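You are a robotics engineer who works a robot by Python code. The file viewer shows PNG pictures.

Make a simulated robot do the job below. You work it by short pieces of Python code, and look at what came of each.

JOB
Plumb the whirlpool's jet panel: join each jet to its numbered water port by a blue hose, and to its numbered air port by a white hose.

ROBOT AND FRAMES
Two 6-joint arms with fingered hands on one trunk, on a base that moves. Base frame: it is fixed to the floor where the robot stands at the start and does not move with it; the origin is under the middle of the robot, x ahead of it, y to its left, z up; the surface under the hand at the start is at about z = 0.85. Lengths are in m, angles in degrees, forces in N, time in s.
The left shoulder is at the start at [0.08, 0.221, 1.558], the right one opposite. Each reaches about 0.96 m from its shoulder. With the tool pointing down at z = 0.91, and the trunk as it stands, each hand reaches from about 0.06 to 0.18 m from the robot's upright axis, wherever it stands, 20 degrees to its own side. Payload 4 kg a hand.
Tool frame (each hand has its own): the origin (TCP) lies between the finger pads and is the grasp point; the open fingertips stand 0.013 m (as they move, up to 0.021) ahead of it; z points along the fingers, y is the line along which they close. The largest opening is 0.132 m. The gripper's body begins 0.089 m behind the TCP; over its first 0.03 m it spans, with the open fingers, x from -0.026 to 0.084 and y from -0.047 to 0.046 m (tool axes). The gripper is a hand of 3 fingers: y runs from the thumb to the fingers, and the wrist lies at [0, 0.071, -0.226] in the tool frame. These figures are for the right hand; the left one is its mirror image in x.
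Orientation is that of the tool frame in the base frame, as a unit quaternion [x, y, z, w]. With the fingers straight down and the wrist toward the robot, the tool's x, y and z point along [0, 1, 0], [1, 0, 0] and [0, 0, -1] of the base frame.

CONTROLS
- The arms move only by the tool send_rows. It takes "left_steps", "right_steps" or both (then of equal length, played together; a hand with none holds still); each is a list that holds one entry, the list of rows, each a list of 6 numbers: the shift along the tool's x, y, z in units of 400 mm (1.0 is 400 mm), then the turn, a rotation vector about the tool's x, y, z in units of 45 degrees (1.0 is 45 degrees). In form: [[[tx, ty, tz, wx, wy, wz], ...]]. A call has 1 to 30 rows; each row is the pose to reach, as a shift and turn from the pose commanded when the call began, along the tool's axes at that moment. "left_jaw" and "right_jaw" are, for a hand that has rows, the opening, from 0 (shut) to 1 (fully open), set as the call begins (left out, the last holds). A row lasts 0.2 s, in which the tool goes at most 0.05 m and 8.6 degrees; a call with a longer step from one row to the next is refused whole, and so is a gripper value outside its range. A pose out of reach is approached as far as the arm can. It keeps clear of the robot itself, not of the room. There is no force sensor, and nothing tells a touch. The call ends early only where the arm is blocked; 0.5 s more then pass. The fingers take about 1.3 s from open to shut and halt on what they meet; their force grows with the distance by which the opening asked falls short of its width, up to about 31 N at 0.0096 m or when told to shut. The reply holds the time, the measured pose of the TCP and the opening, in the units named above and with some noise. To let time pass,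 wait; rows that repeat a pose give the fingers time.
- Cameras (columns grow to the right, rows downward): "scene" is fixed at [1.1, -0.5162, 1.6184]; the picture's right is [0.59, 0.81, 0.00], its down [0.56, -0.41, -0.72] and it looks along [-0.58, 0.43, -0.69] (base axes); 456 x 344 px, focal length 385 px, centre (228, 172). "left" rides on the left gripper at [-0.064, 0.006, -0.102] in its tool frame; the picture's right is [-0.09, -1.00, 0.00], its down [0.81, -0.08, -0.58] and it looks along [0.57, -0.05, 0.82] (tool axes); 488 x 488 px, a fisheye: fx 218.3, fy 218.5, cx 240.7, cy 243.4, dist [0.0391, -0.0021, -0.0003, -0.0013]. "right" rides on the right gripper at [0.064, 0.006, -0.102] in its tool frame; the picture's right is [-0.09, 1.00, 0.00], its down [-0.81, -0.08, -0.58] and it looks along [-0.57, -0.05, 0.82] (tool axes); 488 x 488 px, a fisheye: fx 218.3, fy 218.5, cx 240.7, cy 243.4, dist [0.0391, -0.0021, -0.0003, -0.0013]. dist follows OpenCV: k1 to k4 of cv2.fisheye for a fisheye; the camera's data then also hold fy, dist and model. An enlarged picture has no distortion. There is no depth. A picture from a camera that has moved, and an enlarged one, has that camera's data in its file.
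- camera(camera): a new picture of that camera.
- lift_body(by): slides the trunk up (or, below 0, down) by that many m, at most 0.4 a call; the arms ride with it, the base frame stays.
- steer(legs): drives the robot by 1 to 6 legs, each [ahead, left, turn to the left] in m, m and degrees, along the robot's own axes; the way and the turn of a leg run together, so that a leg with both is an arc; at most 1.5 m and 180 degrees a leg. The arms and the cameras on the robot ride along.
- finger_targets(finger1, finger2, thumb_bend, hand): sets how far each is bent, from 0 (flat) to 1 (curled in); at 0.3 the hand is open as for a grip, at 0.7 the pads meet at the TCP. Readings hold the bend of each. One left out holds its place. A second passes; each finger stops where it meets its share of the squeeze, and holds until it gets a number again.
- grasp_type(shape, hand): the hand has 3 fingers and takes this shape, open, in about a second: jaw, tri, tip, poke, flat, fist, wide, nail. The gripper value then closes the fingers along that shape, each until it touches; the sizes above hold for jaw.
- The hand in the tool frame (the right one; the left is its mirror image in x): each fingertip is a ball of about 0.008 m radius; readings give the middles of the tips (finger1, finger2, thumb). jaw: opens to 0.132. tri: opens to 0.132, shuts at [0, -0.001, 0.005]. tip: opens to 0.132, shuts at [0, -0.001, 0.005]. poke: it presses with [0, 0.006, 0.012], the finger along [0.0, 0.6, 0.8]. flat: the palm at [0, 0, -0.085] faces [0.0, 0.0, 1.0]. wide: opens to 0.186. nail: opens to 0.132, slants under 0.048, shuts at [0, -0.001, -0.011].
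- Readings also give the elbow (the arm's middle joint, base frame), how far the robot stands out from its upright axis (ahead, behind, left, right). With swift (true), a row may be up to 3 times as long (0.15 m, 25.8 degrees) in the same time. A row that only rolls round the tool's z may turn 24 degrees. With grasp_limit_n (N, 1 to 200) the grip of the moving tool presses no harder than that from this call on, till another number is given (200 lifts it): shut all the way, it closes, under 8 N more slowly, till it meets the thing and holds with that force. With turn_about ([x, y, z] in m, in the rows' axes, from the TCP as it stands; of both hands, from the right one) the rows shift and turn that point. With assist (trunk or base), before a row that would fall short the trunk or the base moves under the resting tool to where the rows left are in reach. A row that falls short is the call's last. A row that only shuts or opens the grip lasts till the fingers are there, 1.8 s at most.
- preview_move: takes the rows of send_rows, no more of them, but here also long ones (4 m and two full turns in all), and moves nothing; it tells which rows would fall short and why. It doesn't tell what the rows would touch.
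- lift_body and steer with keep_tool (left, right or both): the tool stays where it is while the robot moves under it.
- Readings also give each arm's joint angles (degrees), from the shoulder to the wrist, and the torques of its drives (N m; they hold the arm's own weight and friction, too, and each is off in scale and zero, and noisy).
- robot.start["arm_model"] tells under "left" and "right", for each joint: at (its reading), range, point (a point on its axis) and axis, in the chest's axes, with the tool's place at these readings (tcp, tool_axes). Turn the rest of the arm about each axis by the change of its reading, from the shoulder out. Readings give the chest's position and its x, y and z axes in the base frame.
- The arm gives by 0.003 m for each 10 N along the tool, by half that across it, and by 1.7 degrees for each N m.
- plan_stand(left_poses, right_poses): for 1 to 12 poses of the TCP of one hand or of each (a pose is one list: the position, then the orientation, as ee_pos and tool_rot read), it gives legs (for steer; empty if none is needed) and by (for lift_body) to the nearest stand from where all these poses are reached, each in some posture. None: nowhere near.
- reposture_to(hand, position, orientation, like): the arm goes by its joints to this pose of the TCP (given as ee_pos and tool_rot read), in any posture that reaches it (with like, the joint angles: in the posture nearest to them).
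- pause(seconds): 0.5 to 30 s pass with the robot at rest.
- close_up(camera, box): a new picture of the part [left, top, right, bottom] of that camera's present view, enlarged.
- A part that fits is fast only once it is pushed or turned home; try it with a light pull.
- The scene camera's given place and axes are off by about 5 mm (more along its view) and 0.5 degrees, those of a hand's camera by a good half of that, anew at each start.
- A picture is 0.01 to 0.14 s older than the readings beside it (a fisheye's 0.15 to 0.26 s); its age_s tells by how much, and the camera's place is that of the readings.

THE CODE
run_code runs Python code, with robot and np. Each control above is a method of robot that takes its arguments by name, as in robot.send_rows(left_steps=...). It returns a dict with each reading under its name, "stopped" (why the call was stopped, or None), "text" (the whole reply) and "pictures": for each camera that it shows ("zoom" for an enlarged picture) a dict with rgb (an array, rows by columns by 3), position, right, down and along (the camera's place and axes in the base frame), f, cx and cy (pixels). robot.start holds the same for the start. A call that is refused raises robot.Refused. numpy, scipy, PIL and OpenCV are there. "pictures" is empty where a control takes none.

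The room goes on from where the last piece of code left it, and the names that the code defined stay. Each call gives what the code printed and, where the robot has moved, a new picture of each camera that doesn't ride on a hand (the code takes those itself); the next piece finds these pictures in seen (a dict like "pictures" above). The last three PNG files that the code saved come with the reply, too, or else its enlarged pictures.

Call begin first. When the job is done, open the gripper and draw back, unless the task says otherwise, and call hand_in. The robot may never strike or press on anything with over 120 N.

Request:
begin()

```text
The code runs in /workdir/runs/start0.
time: 0.0
left_ee_pos: [0.6005, 0.2201, 0.9424]
left_tool_rot: [0.707, 0.707, 0.0, -0.001]
left_finger_gap: 0.1319
left_shape: jaw
left_bend: [0.3, 0.3, 0.3]
left_fingertips: [[-0.0123, 0.0728, 0.0052], [0.0115, 0.0745, 0.0046], [-0.0003, -0.0751, 0.0047]]
left_joint angles: [0.0, 38.8, 0.0, 37.3, 0.0, -115.9, 0.0]
left_joint torques: [1.18, 19.74, -0.74, 5.64, 0.07, -0.63, 0.01]
left_elbow: [0.346, 0.2213, 1.2923]
right_ee_pos: [0.6014, -0.2206, 0.9427]
right_tool_rot: [0.707, 0.707, -0.001, 0.0]
right_finger_gap: 0.1317
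right_shape: jaw
right_bend: [0.3, 0.3, 0.3]
right_fingertips: [[0.0113, 0.0739, 0.0041], [-0.012, 0.0736, 0.0049], [-0.0003, -0.0745, 0.0037]]
right_joint angles: [0.0, 38.8, 0.0, 37.3, 0.0, -115.9, 0.0]
right_joint torques: [-0.65, 21.66, -0.03, 3.67, 0.18, -1.18, 0.29]
right_elbow: [0.3449, -0.2221, 1.2921]
trunk travel left (down, up): [-0.811, 0.029]
robot x, y, heading: [-0.0024, -0.0014, 0.4]
stands out: [0.726, 0.29, 0.292, 0.293]
chest position: [0.0054, -0.0012, 1.5585]
chest axes: [[1.0, 0.0, -0.0036], [0.0, 1.0, 0.0], [0.0036, 0.0, 1.0]]
at 0 s; pictures: scene
```

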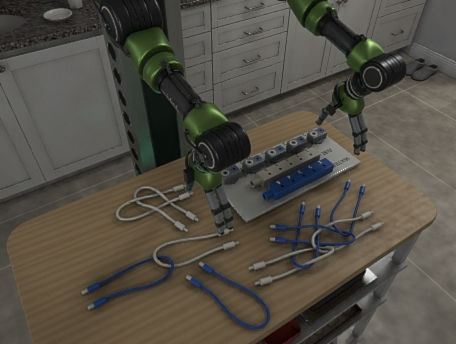

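```python
import numpy as np
from PIL import Image
print(robot.start.keys())
print(robot.start['arm_model'])
r=robot.close_up(camera='scene',box=[210,115,370,235])
print(r['text'])
Image.fromarray(r['pictures']['zoom']['rgb']).save('z1.png')
for c in ['left','right']:
    r=robot.camera(camera=c)
    print({k:v for k,v in r['pictures'][c].items() if k!='rgb'})
    Image.fromarray(r['pictures'][c]['rgb']).save(c+'.png')
```

```text
dict_keys(['stopped', 'text', 'time', 'left_ee_pos', 'left_tool_rot', 'left_finger_gap', 'left_shape', 'left_bend', 'left_fingertips', 'left_joint angles', 'left_joint torques', 'left_elbow', 'right_ee_pos', 'right_tool_rot', 'right_finger_gap', 'right_shape', 'right_bend', 'right_fingertips', 'right_joint angles', 'right_joint torques', 'right_elbow', 'trunk travel left (down, up)', 'robot x, y, heading', 'stands out', 'chest position', 'chest axes', 'pictures', 'arm_model'])
{'left': {'at': [0.0, 38.77, 0.0, 37.32, 0.0, -115.94, 0.0], 'range': [[-107.0, 107.0], [-66.0, 124.0], [0.0, 0.0], [2.0, 147.0], [-164.0, 164.0], [-115.0, 115.0], [-172.0, 172.0]], 'point': [[0.074, 0.2208, 0.104], [0.0744, 0.2208, 0.0004], [0.1452, 0.2208, -0.0871], [0.3398, 0.2208, -0.2673], [0.4371, 0.2208, -0.3301], [0.663, 0.2208, -0.3852], [0.6184, 0.2208, -0.4391]], 'axis': [[-0.0036, 0.0, 1.0], [0.0, -1.0, 0.0], [0.0, 0.0, 0.0], [0.0, -1.0, 0.0], [-0.9715, 0.0, 0.2371], [0.0, -1.0, 0.0001], [0.6381, 0.0001, 0.7699]], 'slides': [False, False, False, False, False, False, False], 'tcp': [0.5937, 0.2208, -0.6112], 'tool_axes': [[-0.0001, 1.0, 0.0], [1.0, 0.0001, 0.006], [0.006, 0.0, -1.0]]}, 'right': {'at': [0.0, 38.75, 0.0, 37.33, 0.0, -115.94, 0.0], 'range': [[-107.0, 107.0], [-66.0, 124.0], [0.0, 0.0], [2.0, 147.0], [-164.0, 164.0], [-115.0, 115.0], [-172.0, 172.0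]], 'point': [[0.074, -0.2208, 0.104], [0.0744, -0.2208, 0.0004], [0.1451, -0.2208, -0.0871], [0.3397, -0.2208, -0.2673], [0.437, -0.2208, -0.3301], [0.663, -0.2208, -0.3853], [0.6183, -0.2208, -0.4392]], 'axis': [[0.0036, 0.0, -1.0], [0.0, -1.0, 0.0], [0.0, 0.0, 0.0], [0.0, -1.0, 0.0], [0.9715, 0.0, -0.2371], [0.0, -1.0, 0.0001], [-0.6382, -0.0001, -0.7699]], 'slides': [False, False, False, False, False, False, False], 'tcp': [0.5936, -0.2208, -0.6113], 'tool_axes': [[0.0, 1.0, -0.0001], [1.0, 0.0, 0.006], [0.006, -0.0001, -1.0]]}}
2.85 times; it has an f, cx and cy of its own
{'position': array([0.6062, 0.1571, 1.045 ]), 'right': array([-0.9958, -0.092 ,  0.0014]), 'down': array([-0.0744,  0.8144,  0.5755]), 'along': array([-0.0542,  0.5729, -0.8178]), 'f': 218.3, 'cx': 240.7, 'cy': 243.4, 'fy': 218.5, 'dist': array([ 0.0391, -0.0021, -0.0003, -0.0013]), 'model': 'fisheye', 'age_s': 0.172}
{'position': array([ 0.6061, -0.157 ,  1.046 ]), 'right': array([ 0.9957, -0.0922, -0.0016]), 'down': array([-0.0746, -0.8143,  0.5757]), 'along': array([-0.0544, -0.5731, -0.8177]), 'f': 218.3, 'cx': 240.7, 'cy': 243.4, 'fy': 218.5, 'dist': array([ 0.0391, -0.0021, -0.0003, -0.0013]), 'model': 'fisheye', 'age_s': 0.243}
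at 0 s; pictures: z1.png, left.png, right.png
```

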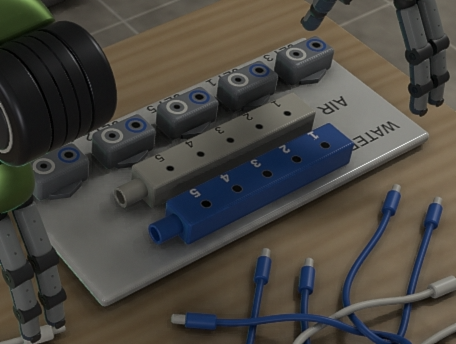

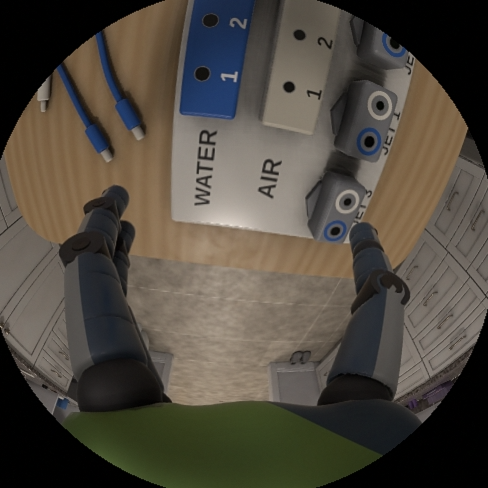

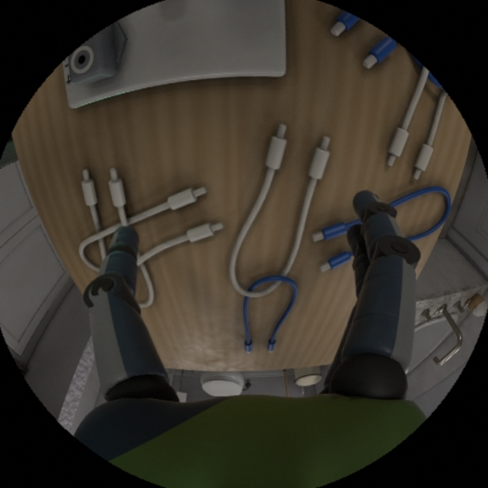

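```python
def save(p,name):
    Image.fromarray(p['rgb']).save(name)
def zoom(cam,box,name=None):
    r=robot.close_up(camera=cam,box=box)
    p=r['pictures']['zoom']
    if name: save(p,name)
    return p
a=zoom('scene',[240,170,400,290],'z1.png')
b=zoom('scene',[70,215,290,344],'z2.png')
c=zoom('scene',[100,160,240,260],'z3.png')
print({k:v for k,v in a.items() if k!='rgb'})
print({k:v for k,v in robot.start['pictures']['scene'].items() if k!='rgb'})
```

```text
{'position': array([ 1.1   , -0.5162,  1.6184]), 'right': array([0.5916, 0.8062, 0.    ]), 'down': array([ 0.5572, -0.4089, -0.7227]), 'along': array([-0.5827,  0.4276, -0.6911]), 'f': 1097.4, 'cx': -34.2, 'cy': 6.7, 'age_s': 0.039}
{'position': array([ 1.1   , -0.5162,  1.6184]), 'right': array([0.5916, 0.8062, 0.    ]), 'down': array([ 0.5572, -0.4089, -0.7227]), 'along': array([-0.5827,  0.4276, -0.6911]), 'f': 385.1, 'cx': 228.0, 'cy': 172.0, 'age_s': 0.039}
at 0 s; pictures: z1.png, z2.png, z3.png
```

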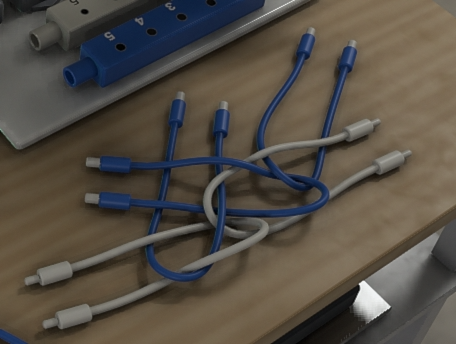

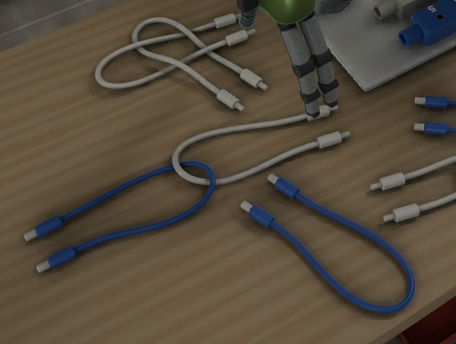

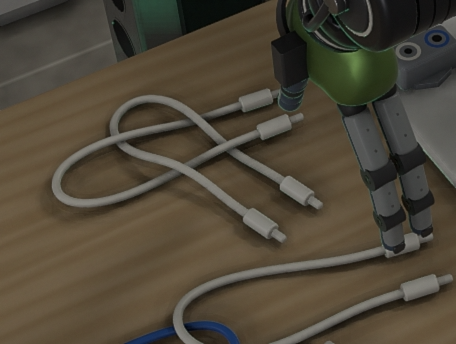

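```python
import time, cv2, os
from scipy.spatial.transform import Rotation as Rot, Slerp
from scipy.optimize import least_squares
np.set_printoptions(precision=4,suppress=True,linewidth=150)
def ray(p,uv):
    u,v=uv
    fy=p.get('fy',p['f'])
    x=(u-p['cx'])/p['f']; y=(v-p['cy'])/fy
    if p.get('model')=='fisheye':
        td=np.hypot(x,y); k=p['dist']; t=td
        for i in range(20):
            t=td/(1+k[0]*t**2+k[1]*t**4+k[2]*t**6+k[3]*t**8)
        s=np.sin(t)/max(td,1e-9)
        d=np.array([x*s,y*s,np.cos(t)])
    else:
        d=np.array([x,y,1.]); d/=np.linalg.norm(d)
    w=d[0]*np.array(p['right'])+d[1]*np.array(p['down'])+d[2]*np.array(p['along'])
    return np.array(p['position']),w/np.linalg.norm(w)
def onz(p,uv,z):
    o,d=ray(p,uv); return o+d*(z-o[2])/d[2]
def proj(p,X):
    X=np.asarray(X,float)
    D=X-np.array(p['position'])
    x=D@np.array(p['right']); y=D@np.array(p['down']); z=D@np.array(p['along'])
    fy=p.get('fy',p['f'])
    if p.get('model')=='fisheye':
        r=np.hypot(x,y); t=np.arctan2(r,z); k=p['dist']
        td=t*(1+k[0]*t**2+k[1]*t**4+k[2]*t**6+k[3]*t**8)
        s=td/np.maximum(r,1e-9)
        return np.stack([p['cx']+p['f']*x*s,p['cy']+fy*y*s],-1)
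    return np.stack([p['cx']+p['f']*x/z,p['cy']+fy*y/z],-1)
def ortho(p,z,xr,yr,res=0.001):
    # picture: up=+x, left=+y
    xs=np.arange(xr[1],xr[0],-res); ys=np.arange(yr[1],yr[0],-res)
    X,Y=np.meshgrid(xs,ys,indexing='ij')
    uv=proj(p,np.stack([X,Y,np.full_like(X,z)],-1)).astype(np.float32)
    return cv2.remap(p['rgb'],uv[...,0],uv[...,1],cv2.INTER_CUBIC)
def grid(im,xr,yr,res,step=0.05):
    im=im.copy()
    for x in np.arange(np.ceil(xr[0]/step)*step,xr[1],step):
        r_=int(round((xr[1]-x)/res)); cv2.line(im,(0,r_),(8,r_),(255,255,0),1); cv2.putText(im,'%.2f'%x,(10,r_+4),0,0.38,(255,255,0),1,cv2.LINE_AA)
        for y in np.arange(np.ceil(yr[0]/step)*step,yr[1],step):
            c_=int(round((yr[1]-y)/res)); cv2.circle(im,(c_,r_),1,(255,255,0),-1)
    for y in np.arange(np.ceil(yr[0]/step)*step,yr[1],step):
        c_=int(round((yr[1]-y)/res)); cv2.line(im,(c_,0),(c_,8),(255,255,0),1); cv2.putText(im,'%.2f'%y,(c_-16,20),0,0.38,(255,255,0),1,cv2.LINE_AA)
    return im
def scene_mosaic(z=0.855,xr=(0.33,1.0),yr=(-0.65,0.35),res=0.001,tiles=None):
    if tiles is None:
        tiles=[[x,y,x+152,y+115] for y in (110,220,229) [:3:2] for x in (0,150,300)]+[[x,170,x+152,285] for x in (0,150,300)]
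    out=None
    for b in tiles:
        p=zoom('scene',b)
        xs=np.arange(xr[1],xr[0],-res); ys=np.arange(yr[1],yr[0],-res)
        X,Y=np.meshgrid(xs,ys,indexing='ij')
        uv=proj(p,np.stack([X,Y,np.full_like(X,z)],-1)).astype(np.float32)
        im=cv2.remap(p['rgb'],uv[...,0],uv[...,1],cv2.INTER_CUBIC)
        H,W=p['rgb'].shape[:2]
        m=(uv[...,0]>1)&(uv[...,0]<W-2)&(uv[...,1]>1)&(uv[...,1]<H-2)
        if out is None: out=np.zeros_like(im)
        out[m]=im[m]
    return grid(out,xr,yr,res)
t=time.time()
im=scene_mosaic()
print(time.time()-t)
Image.fromarray(im).save('m.png')
```

```text
9.36048936843872
at 0 s; pictures: m.png
```

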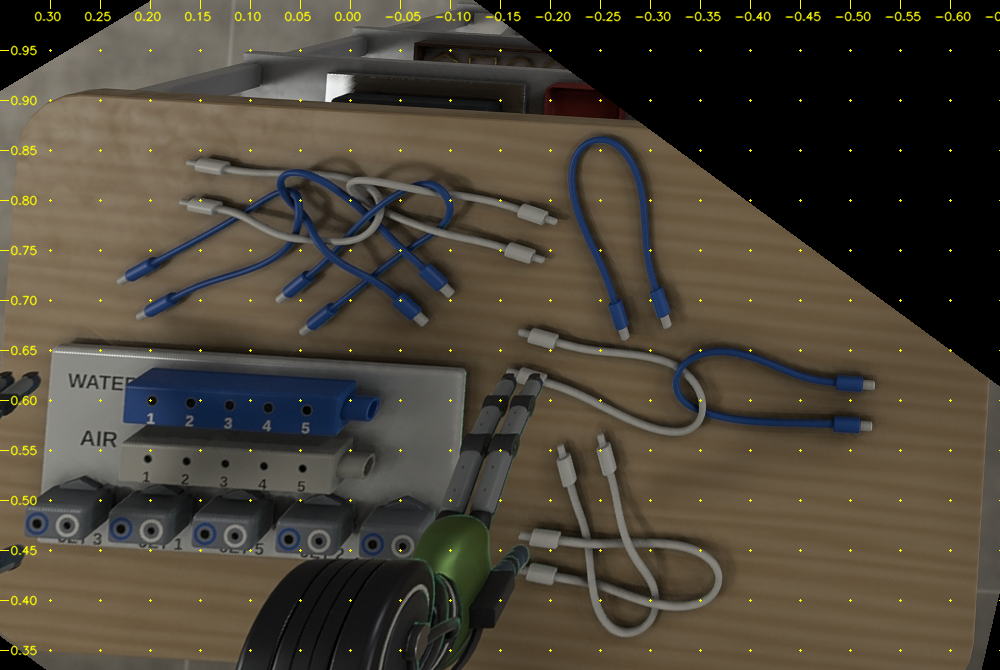

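```python
AM=robot.start['arm_model']
ST=dict(robot.start)
def upd(r):
    for k,v in r.items():
        if k not in('pictures','text','stopped'): ST[k]=v
    return r
def pose(h,r=None):
    r=r or ST
    return np.array(r[h+'_ee_pos']),Rot.from_quat(r[h+'_tool_rot']).as_matrix()
def chest(r=None):
    r=r or ST
    return np.array(r['chest position']),np.array(r['chest axes']).T
def rotm(a,ang):
    K=np.array([[0,-a[2],a[1]],[a[2],0,-a[0]],[-a[1],a[0],0]])
    return np.eye(3)+np.sin(ang)*K+(1-np.cos(ang))*K@K
JI=[0,1,3,4,5,6]
def fk_c(h,q,full=False):
    m=AM[h]; R=np.eye(3); t=np.zeros(3); pts=[]; axs=[]
    for i in JI:
        a=np.array(m['axis'][i]); a=a/np.linalg.norm(a); p=np.array(m['point'][i])
        pts.append(R@p+t); axs.append(R@a)
        Ri=rotm(a,np.radians(q[i]-m['at'][i]))
        t=R@(p-Ri@p)+t; R=R@Ri
    P=R@np.array(m['tcp'])+t; Rt=R@np.array(m['tool_axes']).T
    if full: return P,Rt,pts,axs
    return P,Rt
def fk(h,q,ch=None):
    c,C=ch or chest(); P,R=fk_c(h,q); return c+C@P,C@R
def ik(h,P,R,q0=None,ch=None,iters=60):
    c,C=ch or chest()
    Pc=C.T@(np.asarray(P)-c); Rc=C.T@R
    q=np.array(ST[h+'_joint angles'] if q0 is None else q0,float)
    rg=np.array(AM[h]['range'])
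    for it in range(iters):
        p,r,pts,axs=fk_c(h,q,True)
        e=np.r_[Pc-p,0.3*Rot.from_matrix(Rc@r.T).as_rotvec()]
        if np.linalg.norm(e)<2e-4: break
        J=np.array([np.r_[np.cross(a,p-o),0.3*a] for a,o in zip(axs,pts)]).T
        dq=np.degrees(J.T@np.linalg.solve(J@J.T+1e-4*np.eye(6),e))
        s=np.abs(dq).max()
        if s>20: dq*=20/s
        q[JI]+=dq
        q=np.clip(q,rg[:,0],rg[:,1])
    return q,np.linalg.norm(e)
def margin(h,q):
    rg=np.array(AM[h]['range'])[JI]; q=np.array(q)[JI]
    return np.minimum(q-rg[:,0],rg[:,1]-q).min()
def ik_all(h,P,R,ch=None):
    sols=[]
    for q5 in (0,-90,90,150,-150):
      for q6 in (-60,60):
        for q7 in (-110,0,110):
            q,e=ik(h,P,R,[0,20,0,60,q5,q6,q7],ch,40)
            if e<1e-3 and not any(np.abs(q-s).max()<3 for s in sols): sols.append(q)
    return sols
for h in ['left','right']:
    print(fk(h,ST[h+'_joint angles']),pose(h))
def Rdown(yaw):
    # tool z down, tool y pointing along heading yaw (deg)
    y=np.array([np.cos(np.radians(yaw)),np.sin(np.radians(yaw)),0]); z=np.array([0,0,-1.])
    return np.array([np.cross(y,z),y,z]).T
for P in ([0.6,-0.22,0.87],[0.78,-0.1,0.87],[0.55,0.1,0.92]):
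  print(P)
  for yaw in range(0,360,45):
    s=ik_all('right',P,Rdown(yaw))
    print(yaw,[np.round(q[JI]).astype(int).tolist() for q in s])
```

```text
(array([0.5973, 0.2196, 0.9453]), array([[-0.0001,  1.    ,  0.0033],
       [ 1.    ,  0.0001,  0.    ],
       [ 0.    ,  0.0033, -1.    ]])) (array([0.6005, 0.2201, 0.9424]), array([[ 0.    ,  1.    , -0.0014],
       [ 1.    ,  0.    ,  0.0014],
       [ 0.0014, -0.0014, -1.    ]]))
(array([ 0.5973, -0.222 ,  0.9453]), array([[-0.    ,  1.    ,  0.0034],
       [ 1.    ,  0.    , -0.0001],
       [-0.0001,  0.0034, -1.    ]])) (array([ 0.6014, -0.2206,  0.9427]), array([[-0.    ,  1.    , -0.0014],
       [ 1.    , -0.    , -0.0014],
       [-0.0014, -0.0014, -1.    ]]))
[0.6, -0.22, 0.87]
0 []
45 []
90 [[-8, 30, 40, -40, -79, -71], [-8, 30, 40, 140, 79, 109]]
135 [[-6, 18, 59, -38, -55, -113], [-6, 18, 59, 142, 55, 67]]
180 []
225 [[6, 17, 59, 37, -55, 113], [6, 17, 59, -143, 55, -67]]
270 [[8, 29, 40, 40, -79, 71], [8, 29, 40, -140, 79, -109]]
315 []
[0.78, -0.1, 0.87]
0 []
45 []
90 []
135 []
180 []
225 []
270 []
315 []
[0.55, 0.1, 0.92]
0 []
45 []
90 []
135 [[-42, 34, 42, -41, -77, -83], [-42, 34, 42, 139, 77, 97]]
180 [[-39, 23, 60, -30, -54, -129], [-39, 23, 60, 150, 54, 51]]
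225 [[-33, 20, 64, 11, -45, 163]]
270 [[-28, 27, 54, 39, -65, 106], [-28, 27, 54, -141, 65, -74]]
315 [[-28, 44, 23, 38, -83, 62], [-28, 44, 23, -142, 83, -118]]
at 0 s; pictures: none, as the robot has not moved
```

```python
def Rt(h,heading,tilt,roll=0):
    a=np.radians(heading); t=np.radians(tilt)
    f=np.array([np.cos(a),np.sin(a),0]); up=np.array([0,0,1.])
    z=np.sin(t)*f-np.cos(t)*up; c=np.cos(t)*f+np.sin(t)*up
    x=c if h=='right' else -c
    R=np.array([x,np.cross(z,x),z]).T
    return R@rotm([0,0,1],np.radians(roll))
def quat(R): return Rot.from_matrix(R).as_quat().tolist()
def rd(n=1):
    return upd(robot.pause(seconds=0.5))
def show(r=None,hs=('left','right')):
    r=r or ST
    for h in hs:
        P,R=pose(h,r)
        print(h,P,'z',R[:,2],'x',R[:,0],'gap',r[h+'_finger_gap'],'q',r[h+'_joint angles'])
def path_rows(P0,R0,way,step=0.04,astep=7.5):
    rows=[]; Pa,Ra=P0,R0
    for Pb,Rb in way:
        Pb=np.asarray(Pb,float)
        rv=Rot.from_matrix(Ra.T@Rb).as_rotvec()
        n=max(1,int(np.ceil(max(np.linalg.norm(Pb-Pa)/step,np.degrees(np.linalg.norm(rv))/astep))))
        for i in range(1,n+1):
            s=i/n; rows.append((Pa+(Pb-Pa)*s,Ra@Rot.from_rotvec(rv*s).as_matrix()))
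        Pa,Ra=Pb,Rb
    return rows
def enc(P0,R0,rows):
    return [[*(R0.T@(P-P0)/0.4).tolist(),*(np.degrees(Rot.from_matrix(R0.T@R).as_rotvec())/45).tolist()] for P,R in rows]
for dz in (0,-0.15,-0.25):
    c,C=chest(); ch=(c+[0,0,dz],C)
    for P in ([0.6,-0.22,1.05],[0.6,0.05,1.0],[0.8,-0.05,1.0]):
        print(dz,P,[np.round(q[JI]).astype(int).tolist() for q in ik_all('right',P,Rt('right',0,35),ch)])
r=robot.camera(camera='right'); print(r.keys())
r=rd(); print(r['text'])
```

```text
0 [0.6, -0.22, 1.05] [[10, 3, 102, 46, -81, 69], [10, 3, 102, -134, 81, -111]]
0 [0.6, 0.05, 1.0] [[-27, 9, 86, 29, -51, 95], [-27, 9, 86, -152, 51, -85]]
0 [0.8, -0.05, 1.0] [[-10, 41, 35, 49, -48, 62], [-10, 41, 35, -131, 48, -118]]
-0.15 [0.6, -0.22, 1.05] [[10, 11, 118, 46, -99, 87], [10, 11, 118, -134, 99, -93]]
-0.15 [0.6, 0.05, 1.0] [[-27, 13, 106, 23, -73, 107], [-27, 13, 106, -157, 73, -73]]
-0.15 [0.8, -0.05, 1.0] [[-10, 38, 67, 37, -69, 84], [-10, 38, 67, -143, 69, -96]]
-0.25 [0.6, -0.22, 1.05] [[10, 21, 124, 49, -110, 100], [10, 21, 124, -131, 110, -80]]
-0.25 [0.6, 0.05, 1.0] [[-27, 21, 114, 22, -87, 113], [-27, 21, 114, -158, 87, -67]]
-0.25 [0.8, -0.05, 1.0] [[-10, 42, 76, 35, -80, 92], [-10, 42, 76, -145, 80, -88]]
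dict_keys(['stopped', 'text', 'taken', 'pictures'])
time: 0.5
left_ee_pos: [0.6002, 0.2205, 0.9421]
left_tool_rot: [0.707, 0.707, 0.0, -0.001]
left_finger_gap: 0.1319
left_shape: jaw
left_bend: [0.3, 0.3, 0.3]
left_fingertips: [[-0.0123, 0.0728, 0.0052], [0.0115, 0.0745, 0.0046], [-0.0003, -0.0751, 0.0047]]
left_joint angles: [0.0, 38.8, 0.0, 37.2, 0.0, -115.9, 0.0]
left_joint torques: [0.89, 20.2, -0.77, 5.28, 0.14, -0.76, 0.09]
left_elbow: [0.345, 0.2189, 1.2905]
right_ee_pos: [0.6012, -0.2203, 0.9425]
right_tool_rot: [0.707, 0.707, -0.001, 0.0]
right_finger_gap: 0.1317
right_shape: jaw
right_bend: [0.3, 0.3, 0.3]
right_fingertips: [[0.0113, 0.0739, 0.0041], [-0.012, 0.0736, 0.0049], [-0.0003, -0.0745, 0.0037]]
right_joint angles: [0.0, 38.8, 0.0, 37.2, 0.0, -115.9, 0.0]
right_joint torques: [-0.16, 22.38, 0.51, 3.54, 0.08, -1.27, 0.24]
right_elbow: [0.342, -0.2222, 1.2899]
trunk travel left (down, up): [-0.811, 0.029]
robot x, y, heading: [-0.0024, -0.0014, 0.4]
stands out: [0.726, 0.29, 0.293, 0.293]
chest position: [0.0054, -0.0012, 1.5585]
chest axes: [[1.0, 0.0, -0.0036], [0.0, 1.0, 0.0], [0.0036, 0.0, 1.0]]
at 1 s; pictures: scene
```

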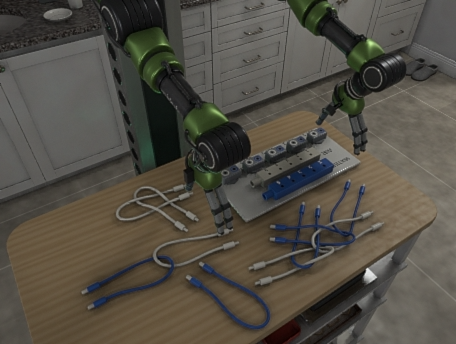

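```python
CMD={h:pose(h) for h in('left','right')}
def sync(*hs):
    for h in hs or ('left','right'): CMD[h]=pose(h)
def check(h,rows,q0=None,ch=None,verbose=True):
    q=np.array(ST[h+'_joint angles'] if q0 is None else q0,float); worst=999; mj=0; bad=None
    for i,(P,R) in enumerate(rows):
        q2,e=ik(h,P,R,q,ch)
        mj=max(mj,np.abs(q2-q).max()); q=q2; worst=min(worst,margin(h,q))
        if e>2e-3 and bad is None: bad=i
    if verbose: print('check',h,'rows',len(rows),'bad',bad,'margin %.0f'%worst,'maxstep %.0f'%mj,'q',np.round(q[JI]))
    return bad is None,q,worst,mj
def go(h,way,jaw=None,step=0.04,astep=7.5,force=False,hold=0,quiet=False,**kw):
    if isinstance(way,tuple): way=[way]
    P0,R0=CMD[h]
    rows=path_rows(P0,R0,way,step,astep); rows+= [rows[-1]]*hold
    ok,q,w,mj=check(h,rows,verbose=False)
    if (not ok or mj>45) and not force:
        check(h,rows); raise RuntimeError('path not feasible')
    r=None
    for i in range(0,len(rows),30):
        part=rows[i:i+30]; a={h+'_steps':[enc(*CMD[h],part)]}
        if jaw is not None and i==0: a[h+'_jaw']=float(jaw)
        r=upd(robot.send_rows(**a,**kw))
        CMD[h]=part[-1]
        if r['stopped']:
            print('STOPPED',r['stopped']); sync(h); break
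    if not quiet:
        P,R=pose(h); print(h,'at',P,'err mm',np.round((P-way[-1][0])*1000,1),'ang %.1f'%np.degrees(Rot.from_matrix(R.T@way[-1][1]).magnitude()),'gap',ST[h+'_finger_gap'],'q',np.round(np.array(ST[h+'_joint angles'])[JI]))
    return r
for h,s in(('right',-1),('left',1)):
    P0,R0=CMD[h]
    R1=rotm([0,1,0],np.radians(-25))@R0
    way=[(P0+[0.02,0,0.04],R1),([0.62,0.25*s,1.05],Rt(h,0,35))]
    check(h,path_rows(P0,R0,way))
```

```text
check right rows 17 bad 0 margin 0 maxstep 12 q [ 14.   7.  97.  47. -83.  66.]
check left rows 17 bad 0 margin 0 maxstep 12 q [ 14.   7.  97.  47. -83.  66.]
at 1 s; pictures: none, as the robot has not moved
```

```python
for h,s in(('right',-1),('left',1)):
    P0,R0=CMD[h]
    R1=rotm([0,1,0],np.radians(-15))@R0
    R2=rotm([0,1,0],np.radians(-35))@R0
    way=[(P0+[0.0,0,0.005],R1),(P0+[0.02,0,0.05],R2),([0.62,0.25*s,1.05],Rt(h,0,35))]
    check(h,path_rows(P0,R0,way))
    go(h,way,force=True)
for c in ['left','right']:
    save(robot.camera(camera=c)['pictures'][c],c+'.png')
```

```text
check right rows 18 bad 0 margin 0 maxstep 14 q [ 14.   7.  97.  47. -83.  66.]
right at [ 0.6007 -0.2211  0.942 ] err mm [ -19.3   28.9 -108. ] ang 94.9 gap 0.1317 q [   0.   38.   39.    0. -116.   -0.]
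check left rows 18 bad 0 margin 0 maxstep 15 q [ 14.   7.  97.  47. -83.  66.]
left at [0.6    0.2204 0.9418] err mm [ -20.   -29.6 -108.2] ang 95.0 gap 0.1319 q [  -0.   38.   39.   -0. -116.    0.]
at 2 s; pictures: scene, left.png, right.png
```

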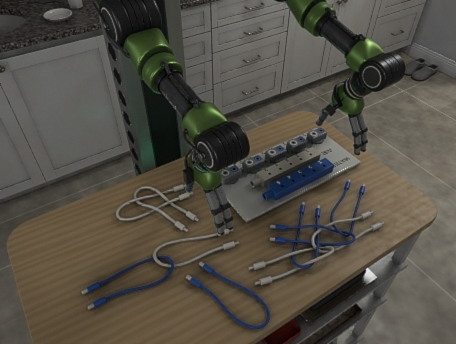

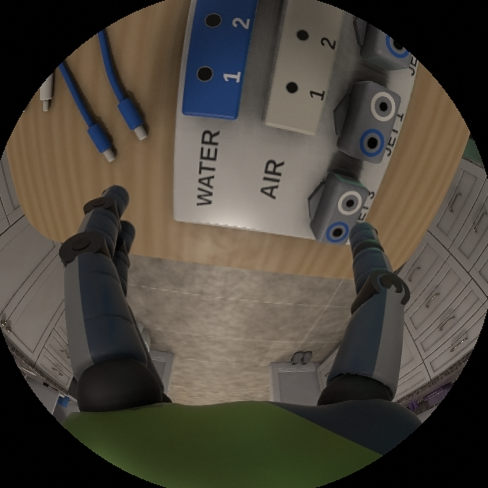

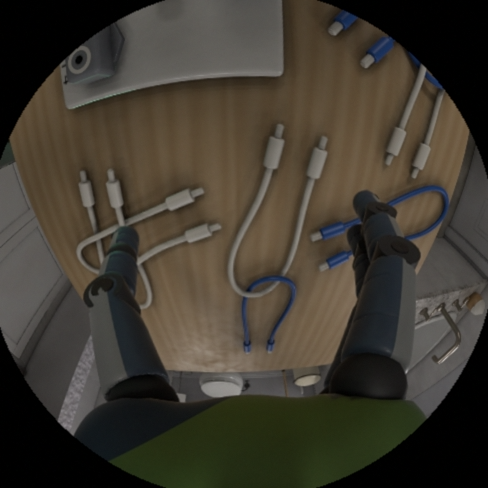

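```python
rd(); sync()
h='right';P0,R0=CMD[h]
R1=rotm([0,1,0],np.radians(-15))@R0
R2=rotm([0,1,0],np.radians(-35))@R0
for way in ([(P0+[0.0,0,0.005],R1),(P0+[0.02,0,0.05],R2),([0.62,-0.25,1.05],Rt(h,0,35))],
            [(P0+[0.05,0,0.01],R1),(P0+[0.10,0,0.05],R2),([0.62,-0.25,1.05],Rt(h,0,35))]):
    rows=path_rows(P0,R0,way)
    print(robot.preview_move(right_steps=[enc(P0,R0,rows)])['text'])
    check(h,rows)
```

```text
right hand would fall short: row 1 (row 1: joint 5 at its end (1 is at the shoulder); short by 0.003 m and 3.0 degrees; another posture of the arm reaches the last pose; with assist the robot looks for a place from which the rows are in reach)
right fingertips at the last pose, as now bent (base frame): [[0.631, -0.324, 1.055], [0.611, -0.324, 1.041], [0.621, -0.175, 1.048]]
check right rows 19 bad 0 margin 0 maxstep 10 q [ 14.   7.  97.  47. -83.  66.]
every row is in reach
right fingertips at the last pose, as now bent (base frame): [[0.631, -0.324, 1.055], [0.611, -0.324, 1.041], [0.621, -0.175, 1.048]]
check right rows 19 bad None margin 3 maxstep 7 q [ 14.   7.  97.  47. -83.  66.]
at 3 s; pictures: scene
```

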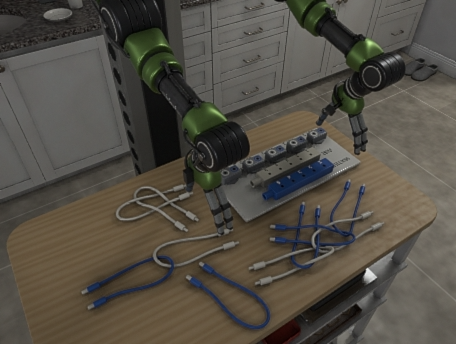

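```python
def go(h,way,jaw=None,step=0.04,astep=7.5,force=False,hold=0,quiet=False,**kw):
    if isinstance(way,tuple): way=[way]
    P0,R0=CMD[h]
    rows=path_rows(P0,R0,way,step,astep); rows+= [rows[-1]]*hold
    ok,q,w,mj=check(h,rows,verbose=False)
    if (not ok or mj>45) and not force:
        check(h,rows); raise RuntimeError('path not feasible')
    r=None
    for i in range(0,len(rows),30):
        part=rows[i:i+30]; a={h+'_steps':[enc(*CMD[h],part)]}
        if jaw is not None and i==0: a[h+'_jaw']=float(jaw)
        r=upd(robot.send_rows(**a,**kw))
        CMD[h]=part[-1]
        extra=[l for l in r['text'].split('\n') if l.split(':')[0] not in robot.start]
        if extra: print('NOTE',extra)
        P,R=pose(h)
        far=np.linalg.norm(P-part[-1][0])>0.012 or np.degrees(Rot.from_matrix(R.T@part[-1][1]).magnitude())>5
        if r['stopped'] or far:
            print('STOPPED',r['stopped'],P,part[-1][0]); sync(h); raise RuntimeError('stopped')
    if not quiet:
        P,R=pose(h); print(h,'at',P,'err mm',np.round((P-way[-1][0])*1000,1),'ang %.1f'%np.degrees(Rot.from_matrix(R.T@way[-1][1]).magnitude()),'gap',ST[h+'_finger_gap'],'q',np.round(np.array(ST[h+'_joint angles'])[JI]))
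    return r
for h,s in(('right',-1),('left',1)):
    P0,R0=CMD[h]
    R1=rotm([0,1,0],np.radians(-15))@R0
    R2=rotm([0,1,0],np.radians(-35))@R0
    way=[(P0+[0.06,0,0.02],R1),(P0+[0.11,0,0.07],R2),([0.62,0.25*s,1.05],Rt(h,0,35))]
    go(h,way)
for c in ['left','right']:
    save(robot.camera(camera=c)['pictures'][c],c+'.png')
```

```text
NOTE ["right joints allow a turn about the tool's z of: [80.0, -250.0]"]
right at [ 0.6208 -0.2499  1.0507] err mm [0.8 0.1 0.7] ang 0.2 gap 0.1317 q [ 14.   6.  98.  47. -84.  67.]
NOTE ["left joints allow a turn about the tool's z of: [250.0, -80.0]"]
left at [0.6194 0.2518 1.0521] err mm [-0.6  1.8  2.1] ang 0.4 gap 0.1319 q [ 14.   6.  98.  48. -84.  66.]
at 12 s; pictures: scene, left.png, right.png
```

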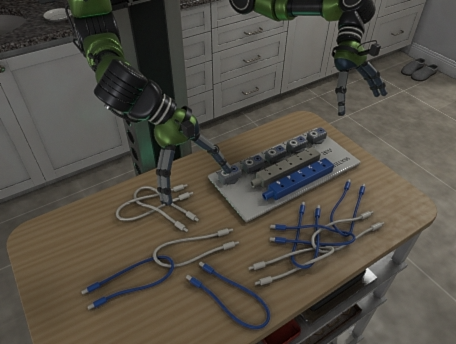

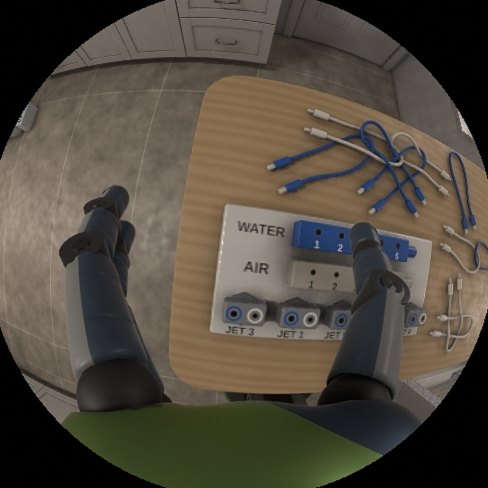

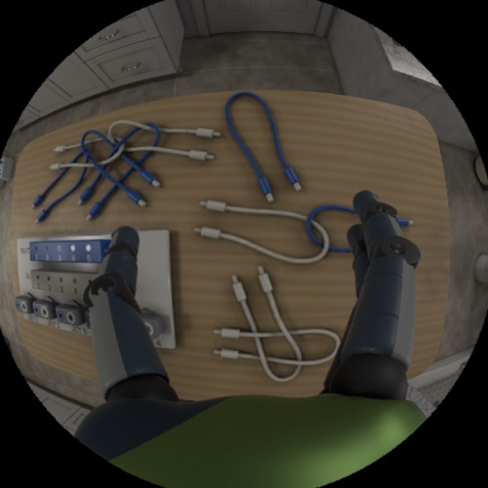

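```python
def jaw(h,v,n=1,**kw):
    r=upd(robot.send_rows(**{h+'_steps':[[[0]*6]*n],h+'_jaw':float(v)},**kw))
    return r
pics=[]
for sh in ['jaw','tri','tip','nail']:
    upd(robot.grasp_type(shape=sh,hand='right'))
    for v in (0.3,0.1,0.0):
        r=jaw('right',v)
        print(sh,v,r['right_finger_gap'],r['right_bend'],r['right_fingertips'])
        if v==0.1:
            pics.append(robot.camera(camera='right')['pictures']['right']['rgb'])
Image.fromarray(np.vstack([np.hstack(pics[:2]),np.hstack(pics[2:])])).save('a.png')
```

```text
jaw 0.3 0.0393 [0.59, 0.59, 0.58] [[0.0118, 0.0272, 0.0045], [-0.0122, 0.0266, 0.0045], [-0.0003, -0.028, 0.0039]]
jaw 0.1 0.0118 [0.69, 0.69, 0.67] [[0.012, 0.0107, 0.0041], [-0.0112, 0.011, 0.0041], [0.0002, -0.0127, 0.0028]]
jaw 0.0 0.0004 [0.74, 0.74, 0.75] [[0.0119, -0.0008, 0.0035], [-0.0117, -0.0006, 0.0026], [0.0003, 0.0006, 0.0003]]
tri 0.3 0.0396 [0.58, 0.58, 0.58] [[0.012, 0.0271, 0.0051], [-0.0119, 0.0272, 0.0049], [0.0006, -0.028, 0.0046]]
tri 0.1 0.0133 [0.67, 0.67, 0.66] [[0.0122, 0.0149, 0.0053], [-0.0119, 0.0138, 0.004], [0.0004, -0.0149, 0.0041]]
tri 0.0 0.0002 [0.73, 0.73, 0.74] [[0.0116, 0.0, 0.0034], [-0.0112, 0.0017, 0.0031], [0.0005, 0.0024, -0.0005]]
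tip 0.3 0.0395 [0.58, 0.58, 0.58] [[0.0129, 0.0272, 0.005], [-0.0116, 0.0265, 0.0053], [0.0001, -0.0286, 0.0038]]
tip 0.1 0.0121 [0.67, 0.67, 0.66] [[0.012, 0.0134, 0.004], [-0.0122, 0.0128, 0.0052], [0.0002, -0.0148, 0.0036]]
tip 0.0 0.0 [0.74, 0.74, 0.77] [[0.0119, -0.0009, 0.0018], [-0.0118, 0.0, 0.0024], [-0.0002, 0.0019, -0.0012]]
nail 0.3 0.04 [0.62, 0.62, 0.48] [[0.0123, 0.0278, -0.0108], [-0.0118, 0.0278, -0.011], [0.0005, -0.029, -0.0122]]
nail 0.1 0.0123 [0.72, 0.72, 0.53] [[0.0125, 0.0136, -0.0106], [-0.012, 0.0139, -0.0118], [-0.0002, -0.0137, -0.0126]]
nail 0.0 0.0001 [0.78, 0.78, 0.64] [[0.0121, 0.0023, -0.0135], [-0.0114, 0.0017, -0.013], [-0.0005, -0.0001, -0.0163]]
at 35 s; pictures: scene, a.png
```

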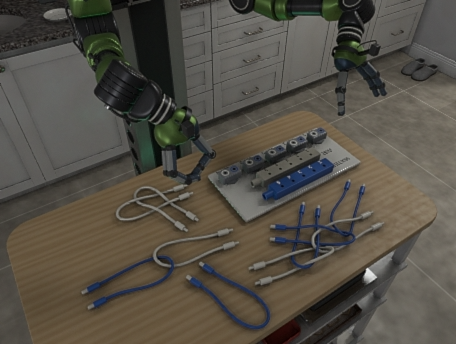

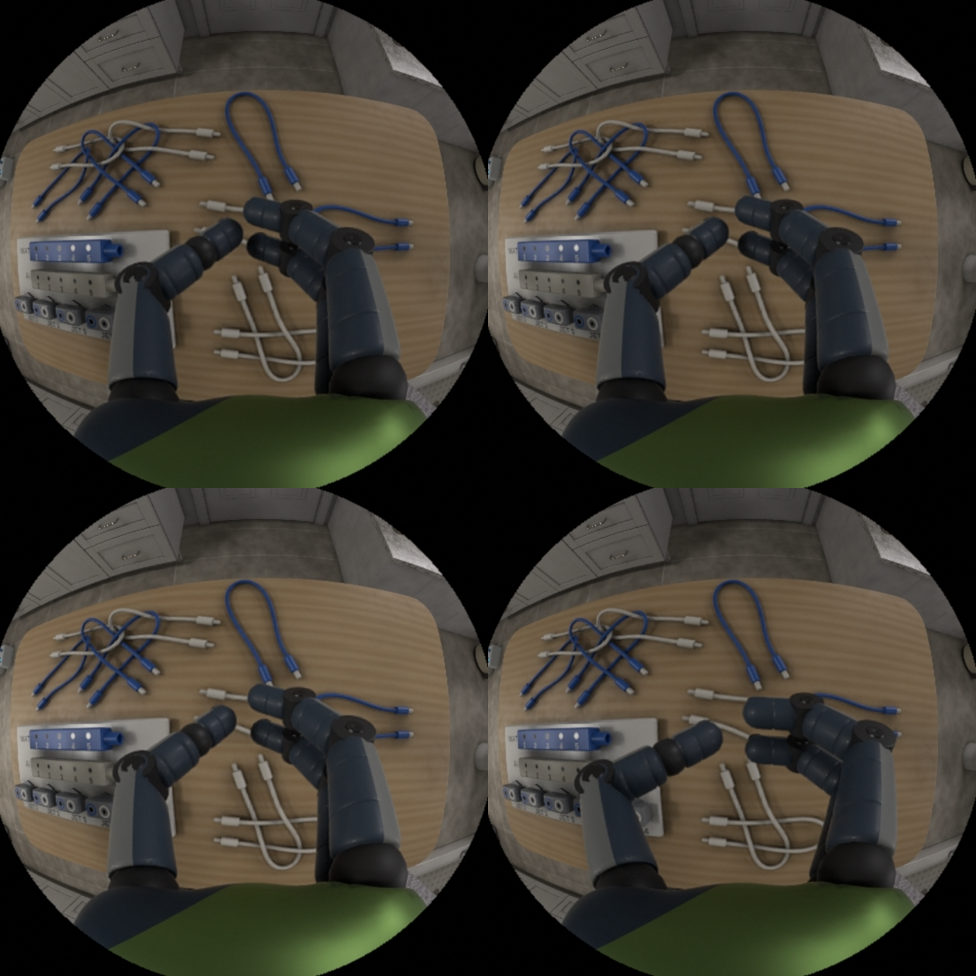

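```python
upd(robot.grasp_type(shape='jaw',hand='right'))
CAMP={'right':np.array([0.064,0.006,-0.102]),'left':np.array([-0.064,0.006,-0.102])}
def campose(h,C,heading,tilt,roll=0):
    R=Rt(h,heading,tilt,roll); return (np.asarray(C)-R@CAMP[h],R)
go('left',campose('left',[0.55,0.08,1.13],0,35))
p=robot.camera(camera='left')['pictures']['left']; save(p,'left.png')
z=zoom('left',[90,90,400,400],'z1.png')
print({k:v for k,v in z.items() if k!='rgb'}, z['rgb'].shape)
print({k:v for k,v in p.items() if k!='rgb'})
```

```text
NOTE ["left joints allow a turn about the tool's z of: [280.0, -50.0]"]
left at [0.5556 0.075  1.0139] err mm [-0.5  1.   4.2] ang 0.2 gap 0.1319 q [-12.  -5. 104.  37. -62.  82.]
{'position': array([0.5497, 0.0806, 1.1333]), 'right': array([ 0.0731, -0.9959,  0.0527]), 'down': array([-0.9973, -0.0731,  0.002 ]), 'along': array([ 0.0018, -0.0527, -0.9986]), 'f': 232.9, 'cx': 233.8, 'cy': 240.1, 'age_s': 0.163} (488, 488, 3)
{'position': array([0.5497, 0.0806, 1.1333]), 'right': array([ 0.0731, -0.9959,  0.0527]), 'down': array([-0.9973, -0.0731,  0.002 ]), 'along': array([ 0.0018, -0.0527, -0.9986]), 'f': 218.3, 'cx': 240.7, 'cy': 243.4, 'fy': 218.5, 'dist': array([ 0.0391, -0.0021, -0.0003, -0.0013]), 'model': 'fisheye', 'age_s': 0.163}
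at 39 s; pictures: scene, left.png, z1.png
```

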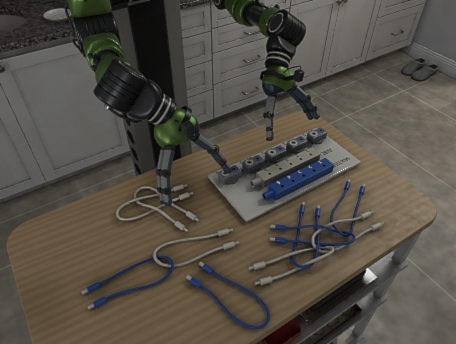

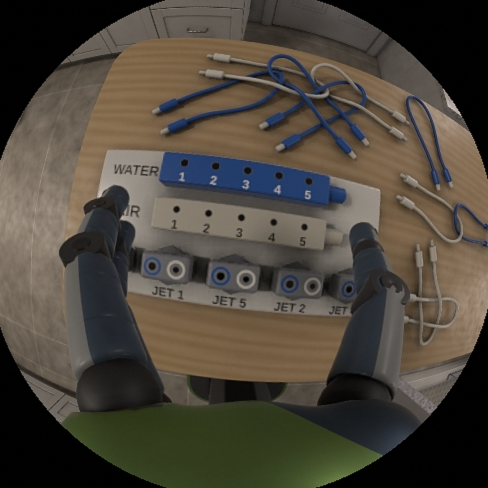

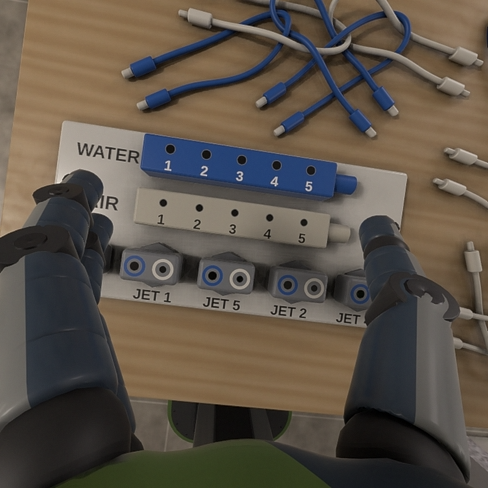

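```python
upd(robot.grasp_type(shape='wide',hand='left'))
def zoom_at(cam,X,half,base=None):
    p=base or robot.camera(camera=cam)['pictures'][cam]
    u,v=proj(p,X); W=p['rgb'].shape[1]; H=p['rgb'].shape[0]
    hv=half*H/W
    u=min(max(u,half),W-half); v=min(max(v,hv),H-hv)
    return zoom(cam,[int(round(u-half)),int(round(v-hv)),int(round(u+half)),int(round(v+hv))])
a=zoom('left',[130,140,290,300],'z1.png')
b=zoom('left',[230,150,390,310],'z2.png')
for z in(a,b): print({k:v for k,v in z.items() if k!='rgb'})
s=zoom('scene',[215,115,345,213],'z3.png')
```

```text
{'position': array([0.55  , 0.0809, 1.133 ]), 'right': array([ 0.0715, -0.9959,  0.0543]), 'down': array([-0.9974, -0.0714,  0.0024]), 'along': array([ 0.0014, -0.0543, -0.9985]), 'f': 580.9, 'cx': 344.7, 'cy': 321.2, 'age_s': 0.159}
{'position': array([0.55  , 0.0809, 1.133 ]), 'right': array([ 0.0715, -0.9959,  0.0543]), 'down': array([-0.9974, -0.0714,  0.0024]), 'along': array([ 0.0014, -0.0543, -0.9985]), 'f': 539.5, 'cx': 27.8, 'cy': 288.5, 'age_s': 0.159}
at 40 s; pictures: scene, z1.png, z2.png, z3.png
```

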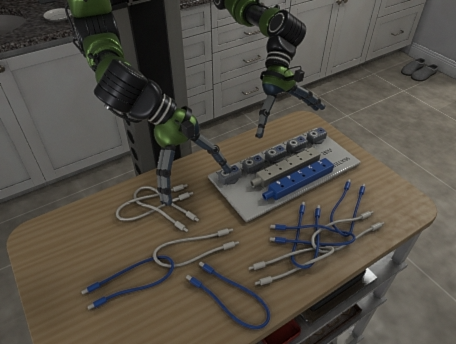

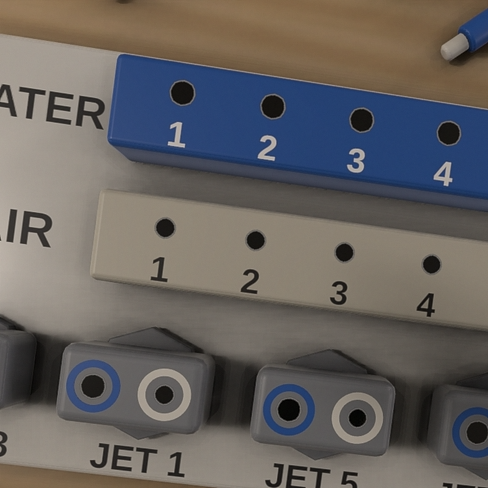

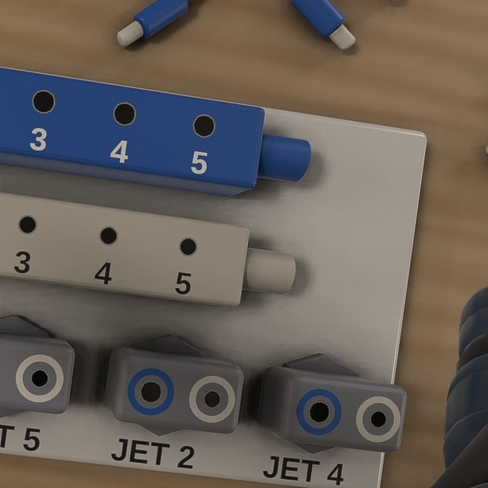

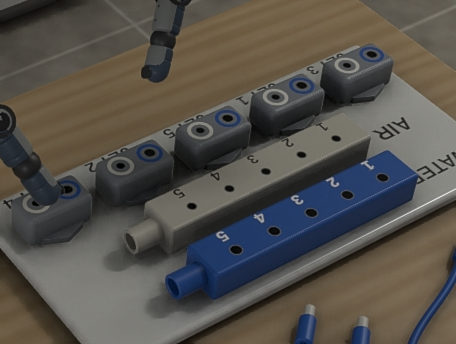

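```python
def tri(rays):
    A=np.zeros((3,3)); b_=np.zeros(3)
    for o,d in rays:
        M=np.eye(3)-np.outer(d,d); A+=M; b_+=M@o
    X=np.linalg.solve(A,b_)
    return X,[float(np.round(1000*np.linalg.norm(np.cross(X-o,d)),1)) for o,d in rays]
obs={'W1':(a,(182,92),(382,177)),'W3':(a,(361,120),(311,213)),'W5':(b,(204,126),(236,249)),
'A1':(a,(165,228),(335,138)),'A3':(a,(344,252),(266,171)),'A5':(b,(188,246),(191,205)),
'J1w':(a,(93,385),(302,85)),'J1a':(a,(164,395),(275,97)),'J5w':(a,(288,409),(229,118)),'J5a':(a,(357,417),(199,131)),
'J2w':(b,(150,392),(149,152)),'J2a':(b,(212,399),(121,166))}
H0={}
for k,(p_,u,us) in obs.items():
    X,e=tri([ray(p_,u),ray(s,us)]); H0[k]=X; print(k,X,e)
```

```text
W1 [0.6352 0.1404 0.9112] [4.9, 4.9]
W3 [0.6304 0.0708 0.9106] [3.7, 3.7]
W5 [0.6255 0.0015 0.9108] [2.5, 2.5]
A1 [0.5829 0.1418 0.9143] [4.6, 4.6]
A3 [0.5786 0.0734 0.9143] [3.2, 3.2]
A5 [0.5735 0.0046 0.9132] [1.1, 1.1]
J1w [0.5241 0.1611 0.9213] [4.7, 4.7]
J1a [0.5216 0.1351 0.9203] [3.6, 3.6]
J5w [0.5187 0.0893 0.9195] [2.5, 2.5]
J5a [0.5157 0.0626 0.9169] [0.9, 0.9]
J2w [0.5116 0.0161 0.9156] [0.1, 0.1]
J2a [ 0.51   -0.0106  0.914 ] [0.1, 0.1]
at 40 s; pictures: none, as the robot has not moved
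```

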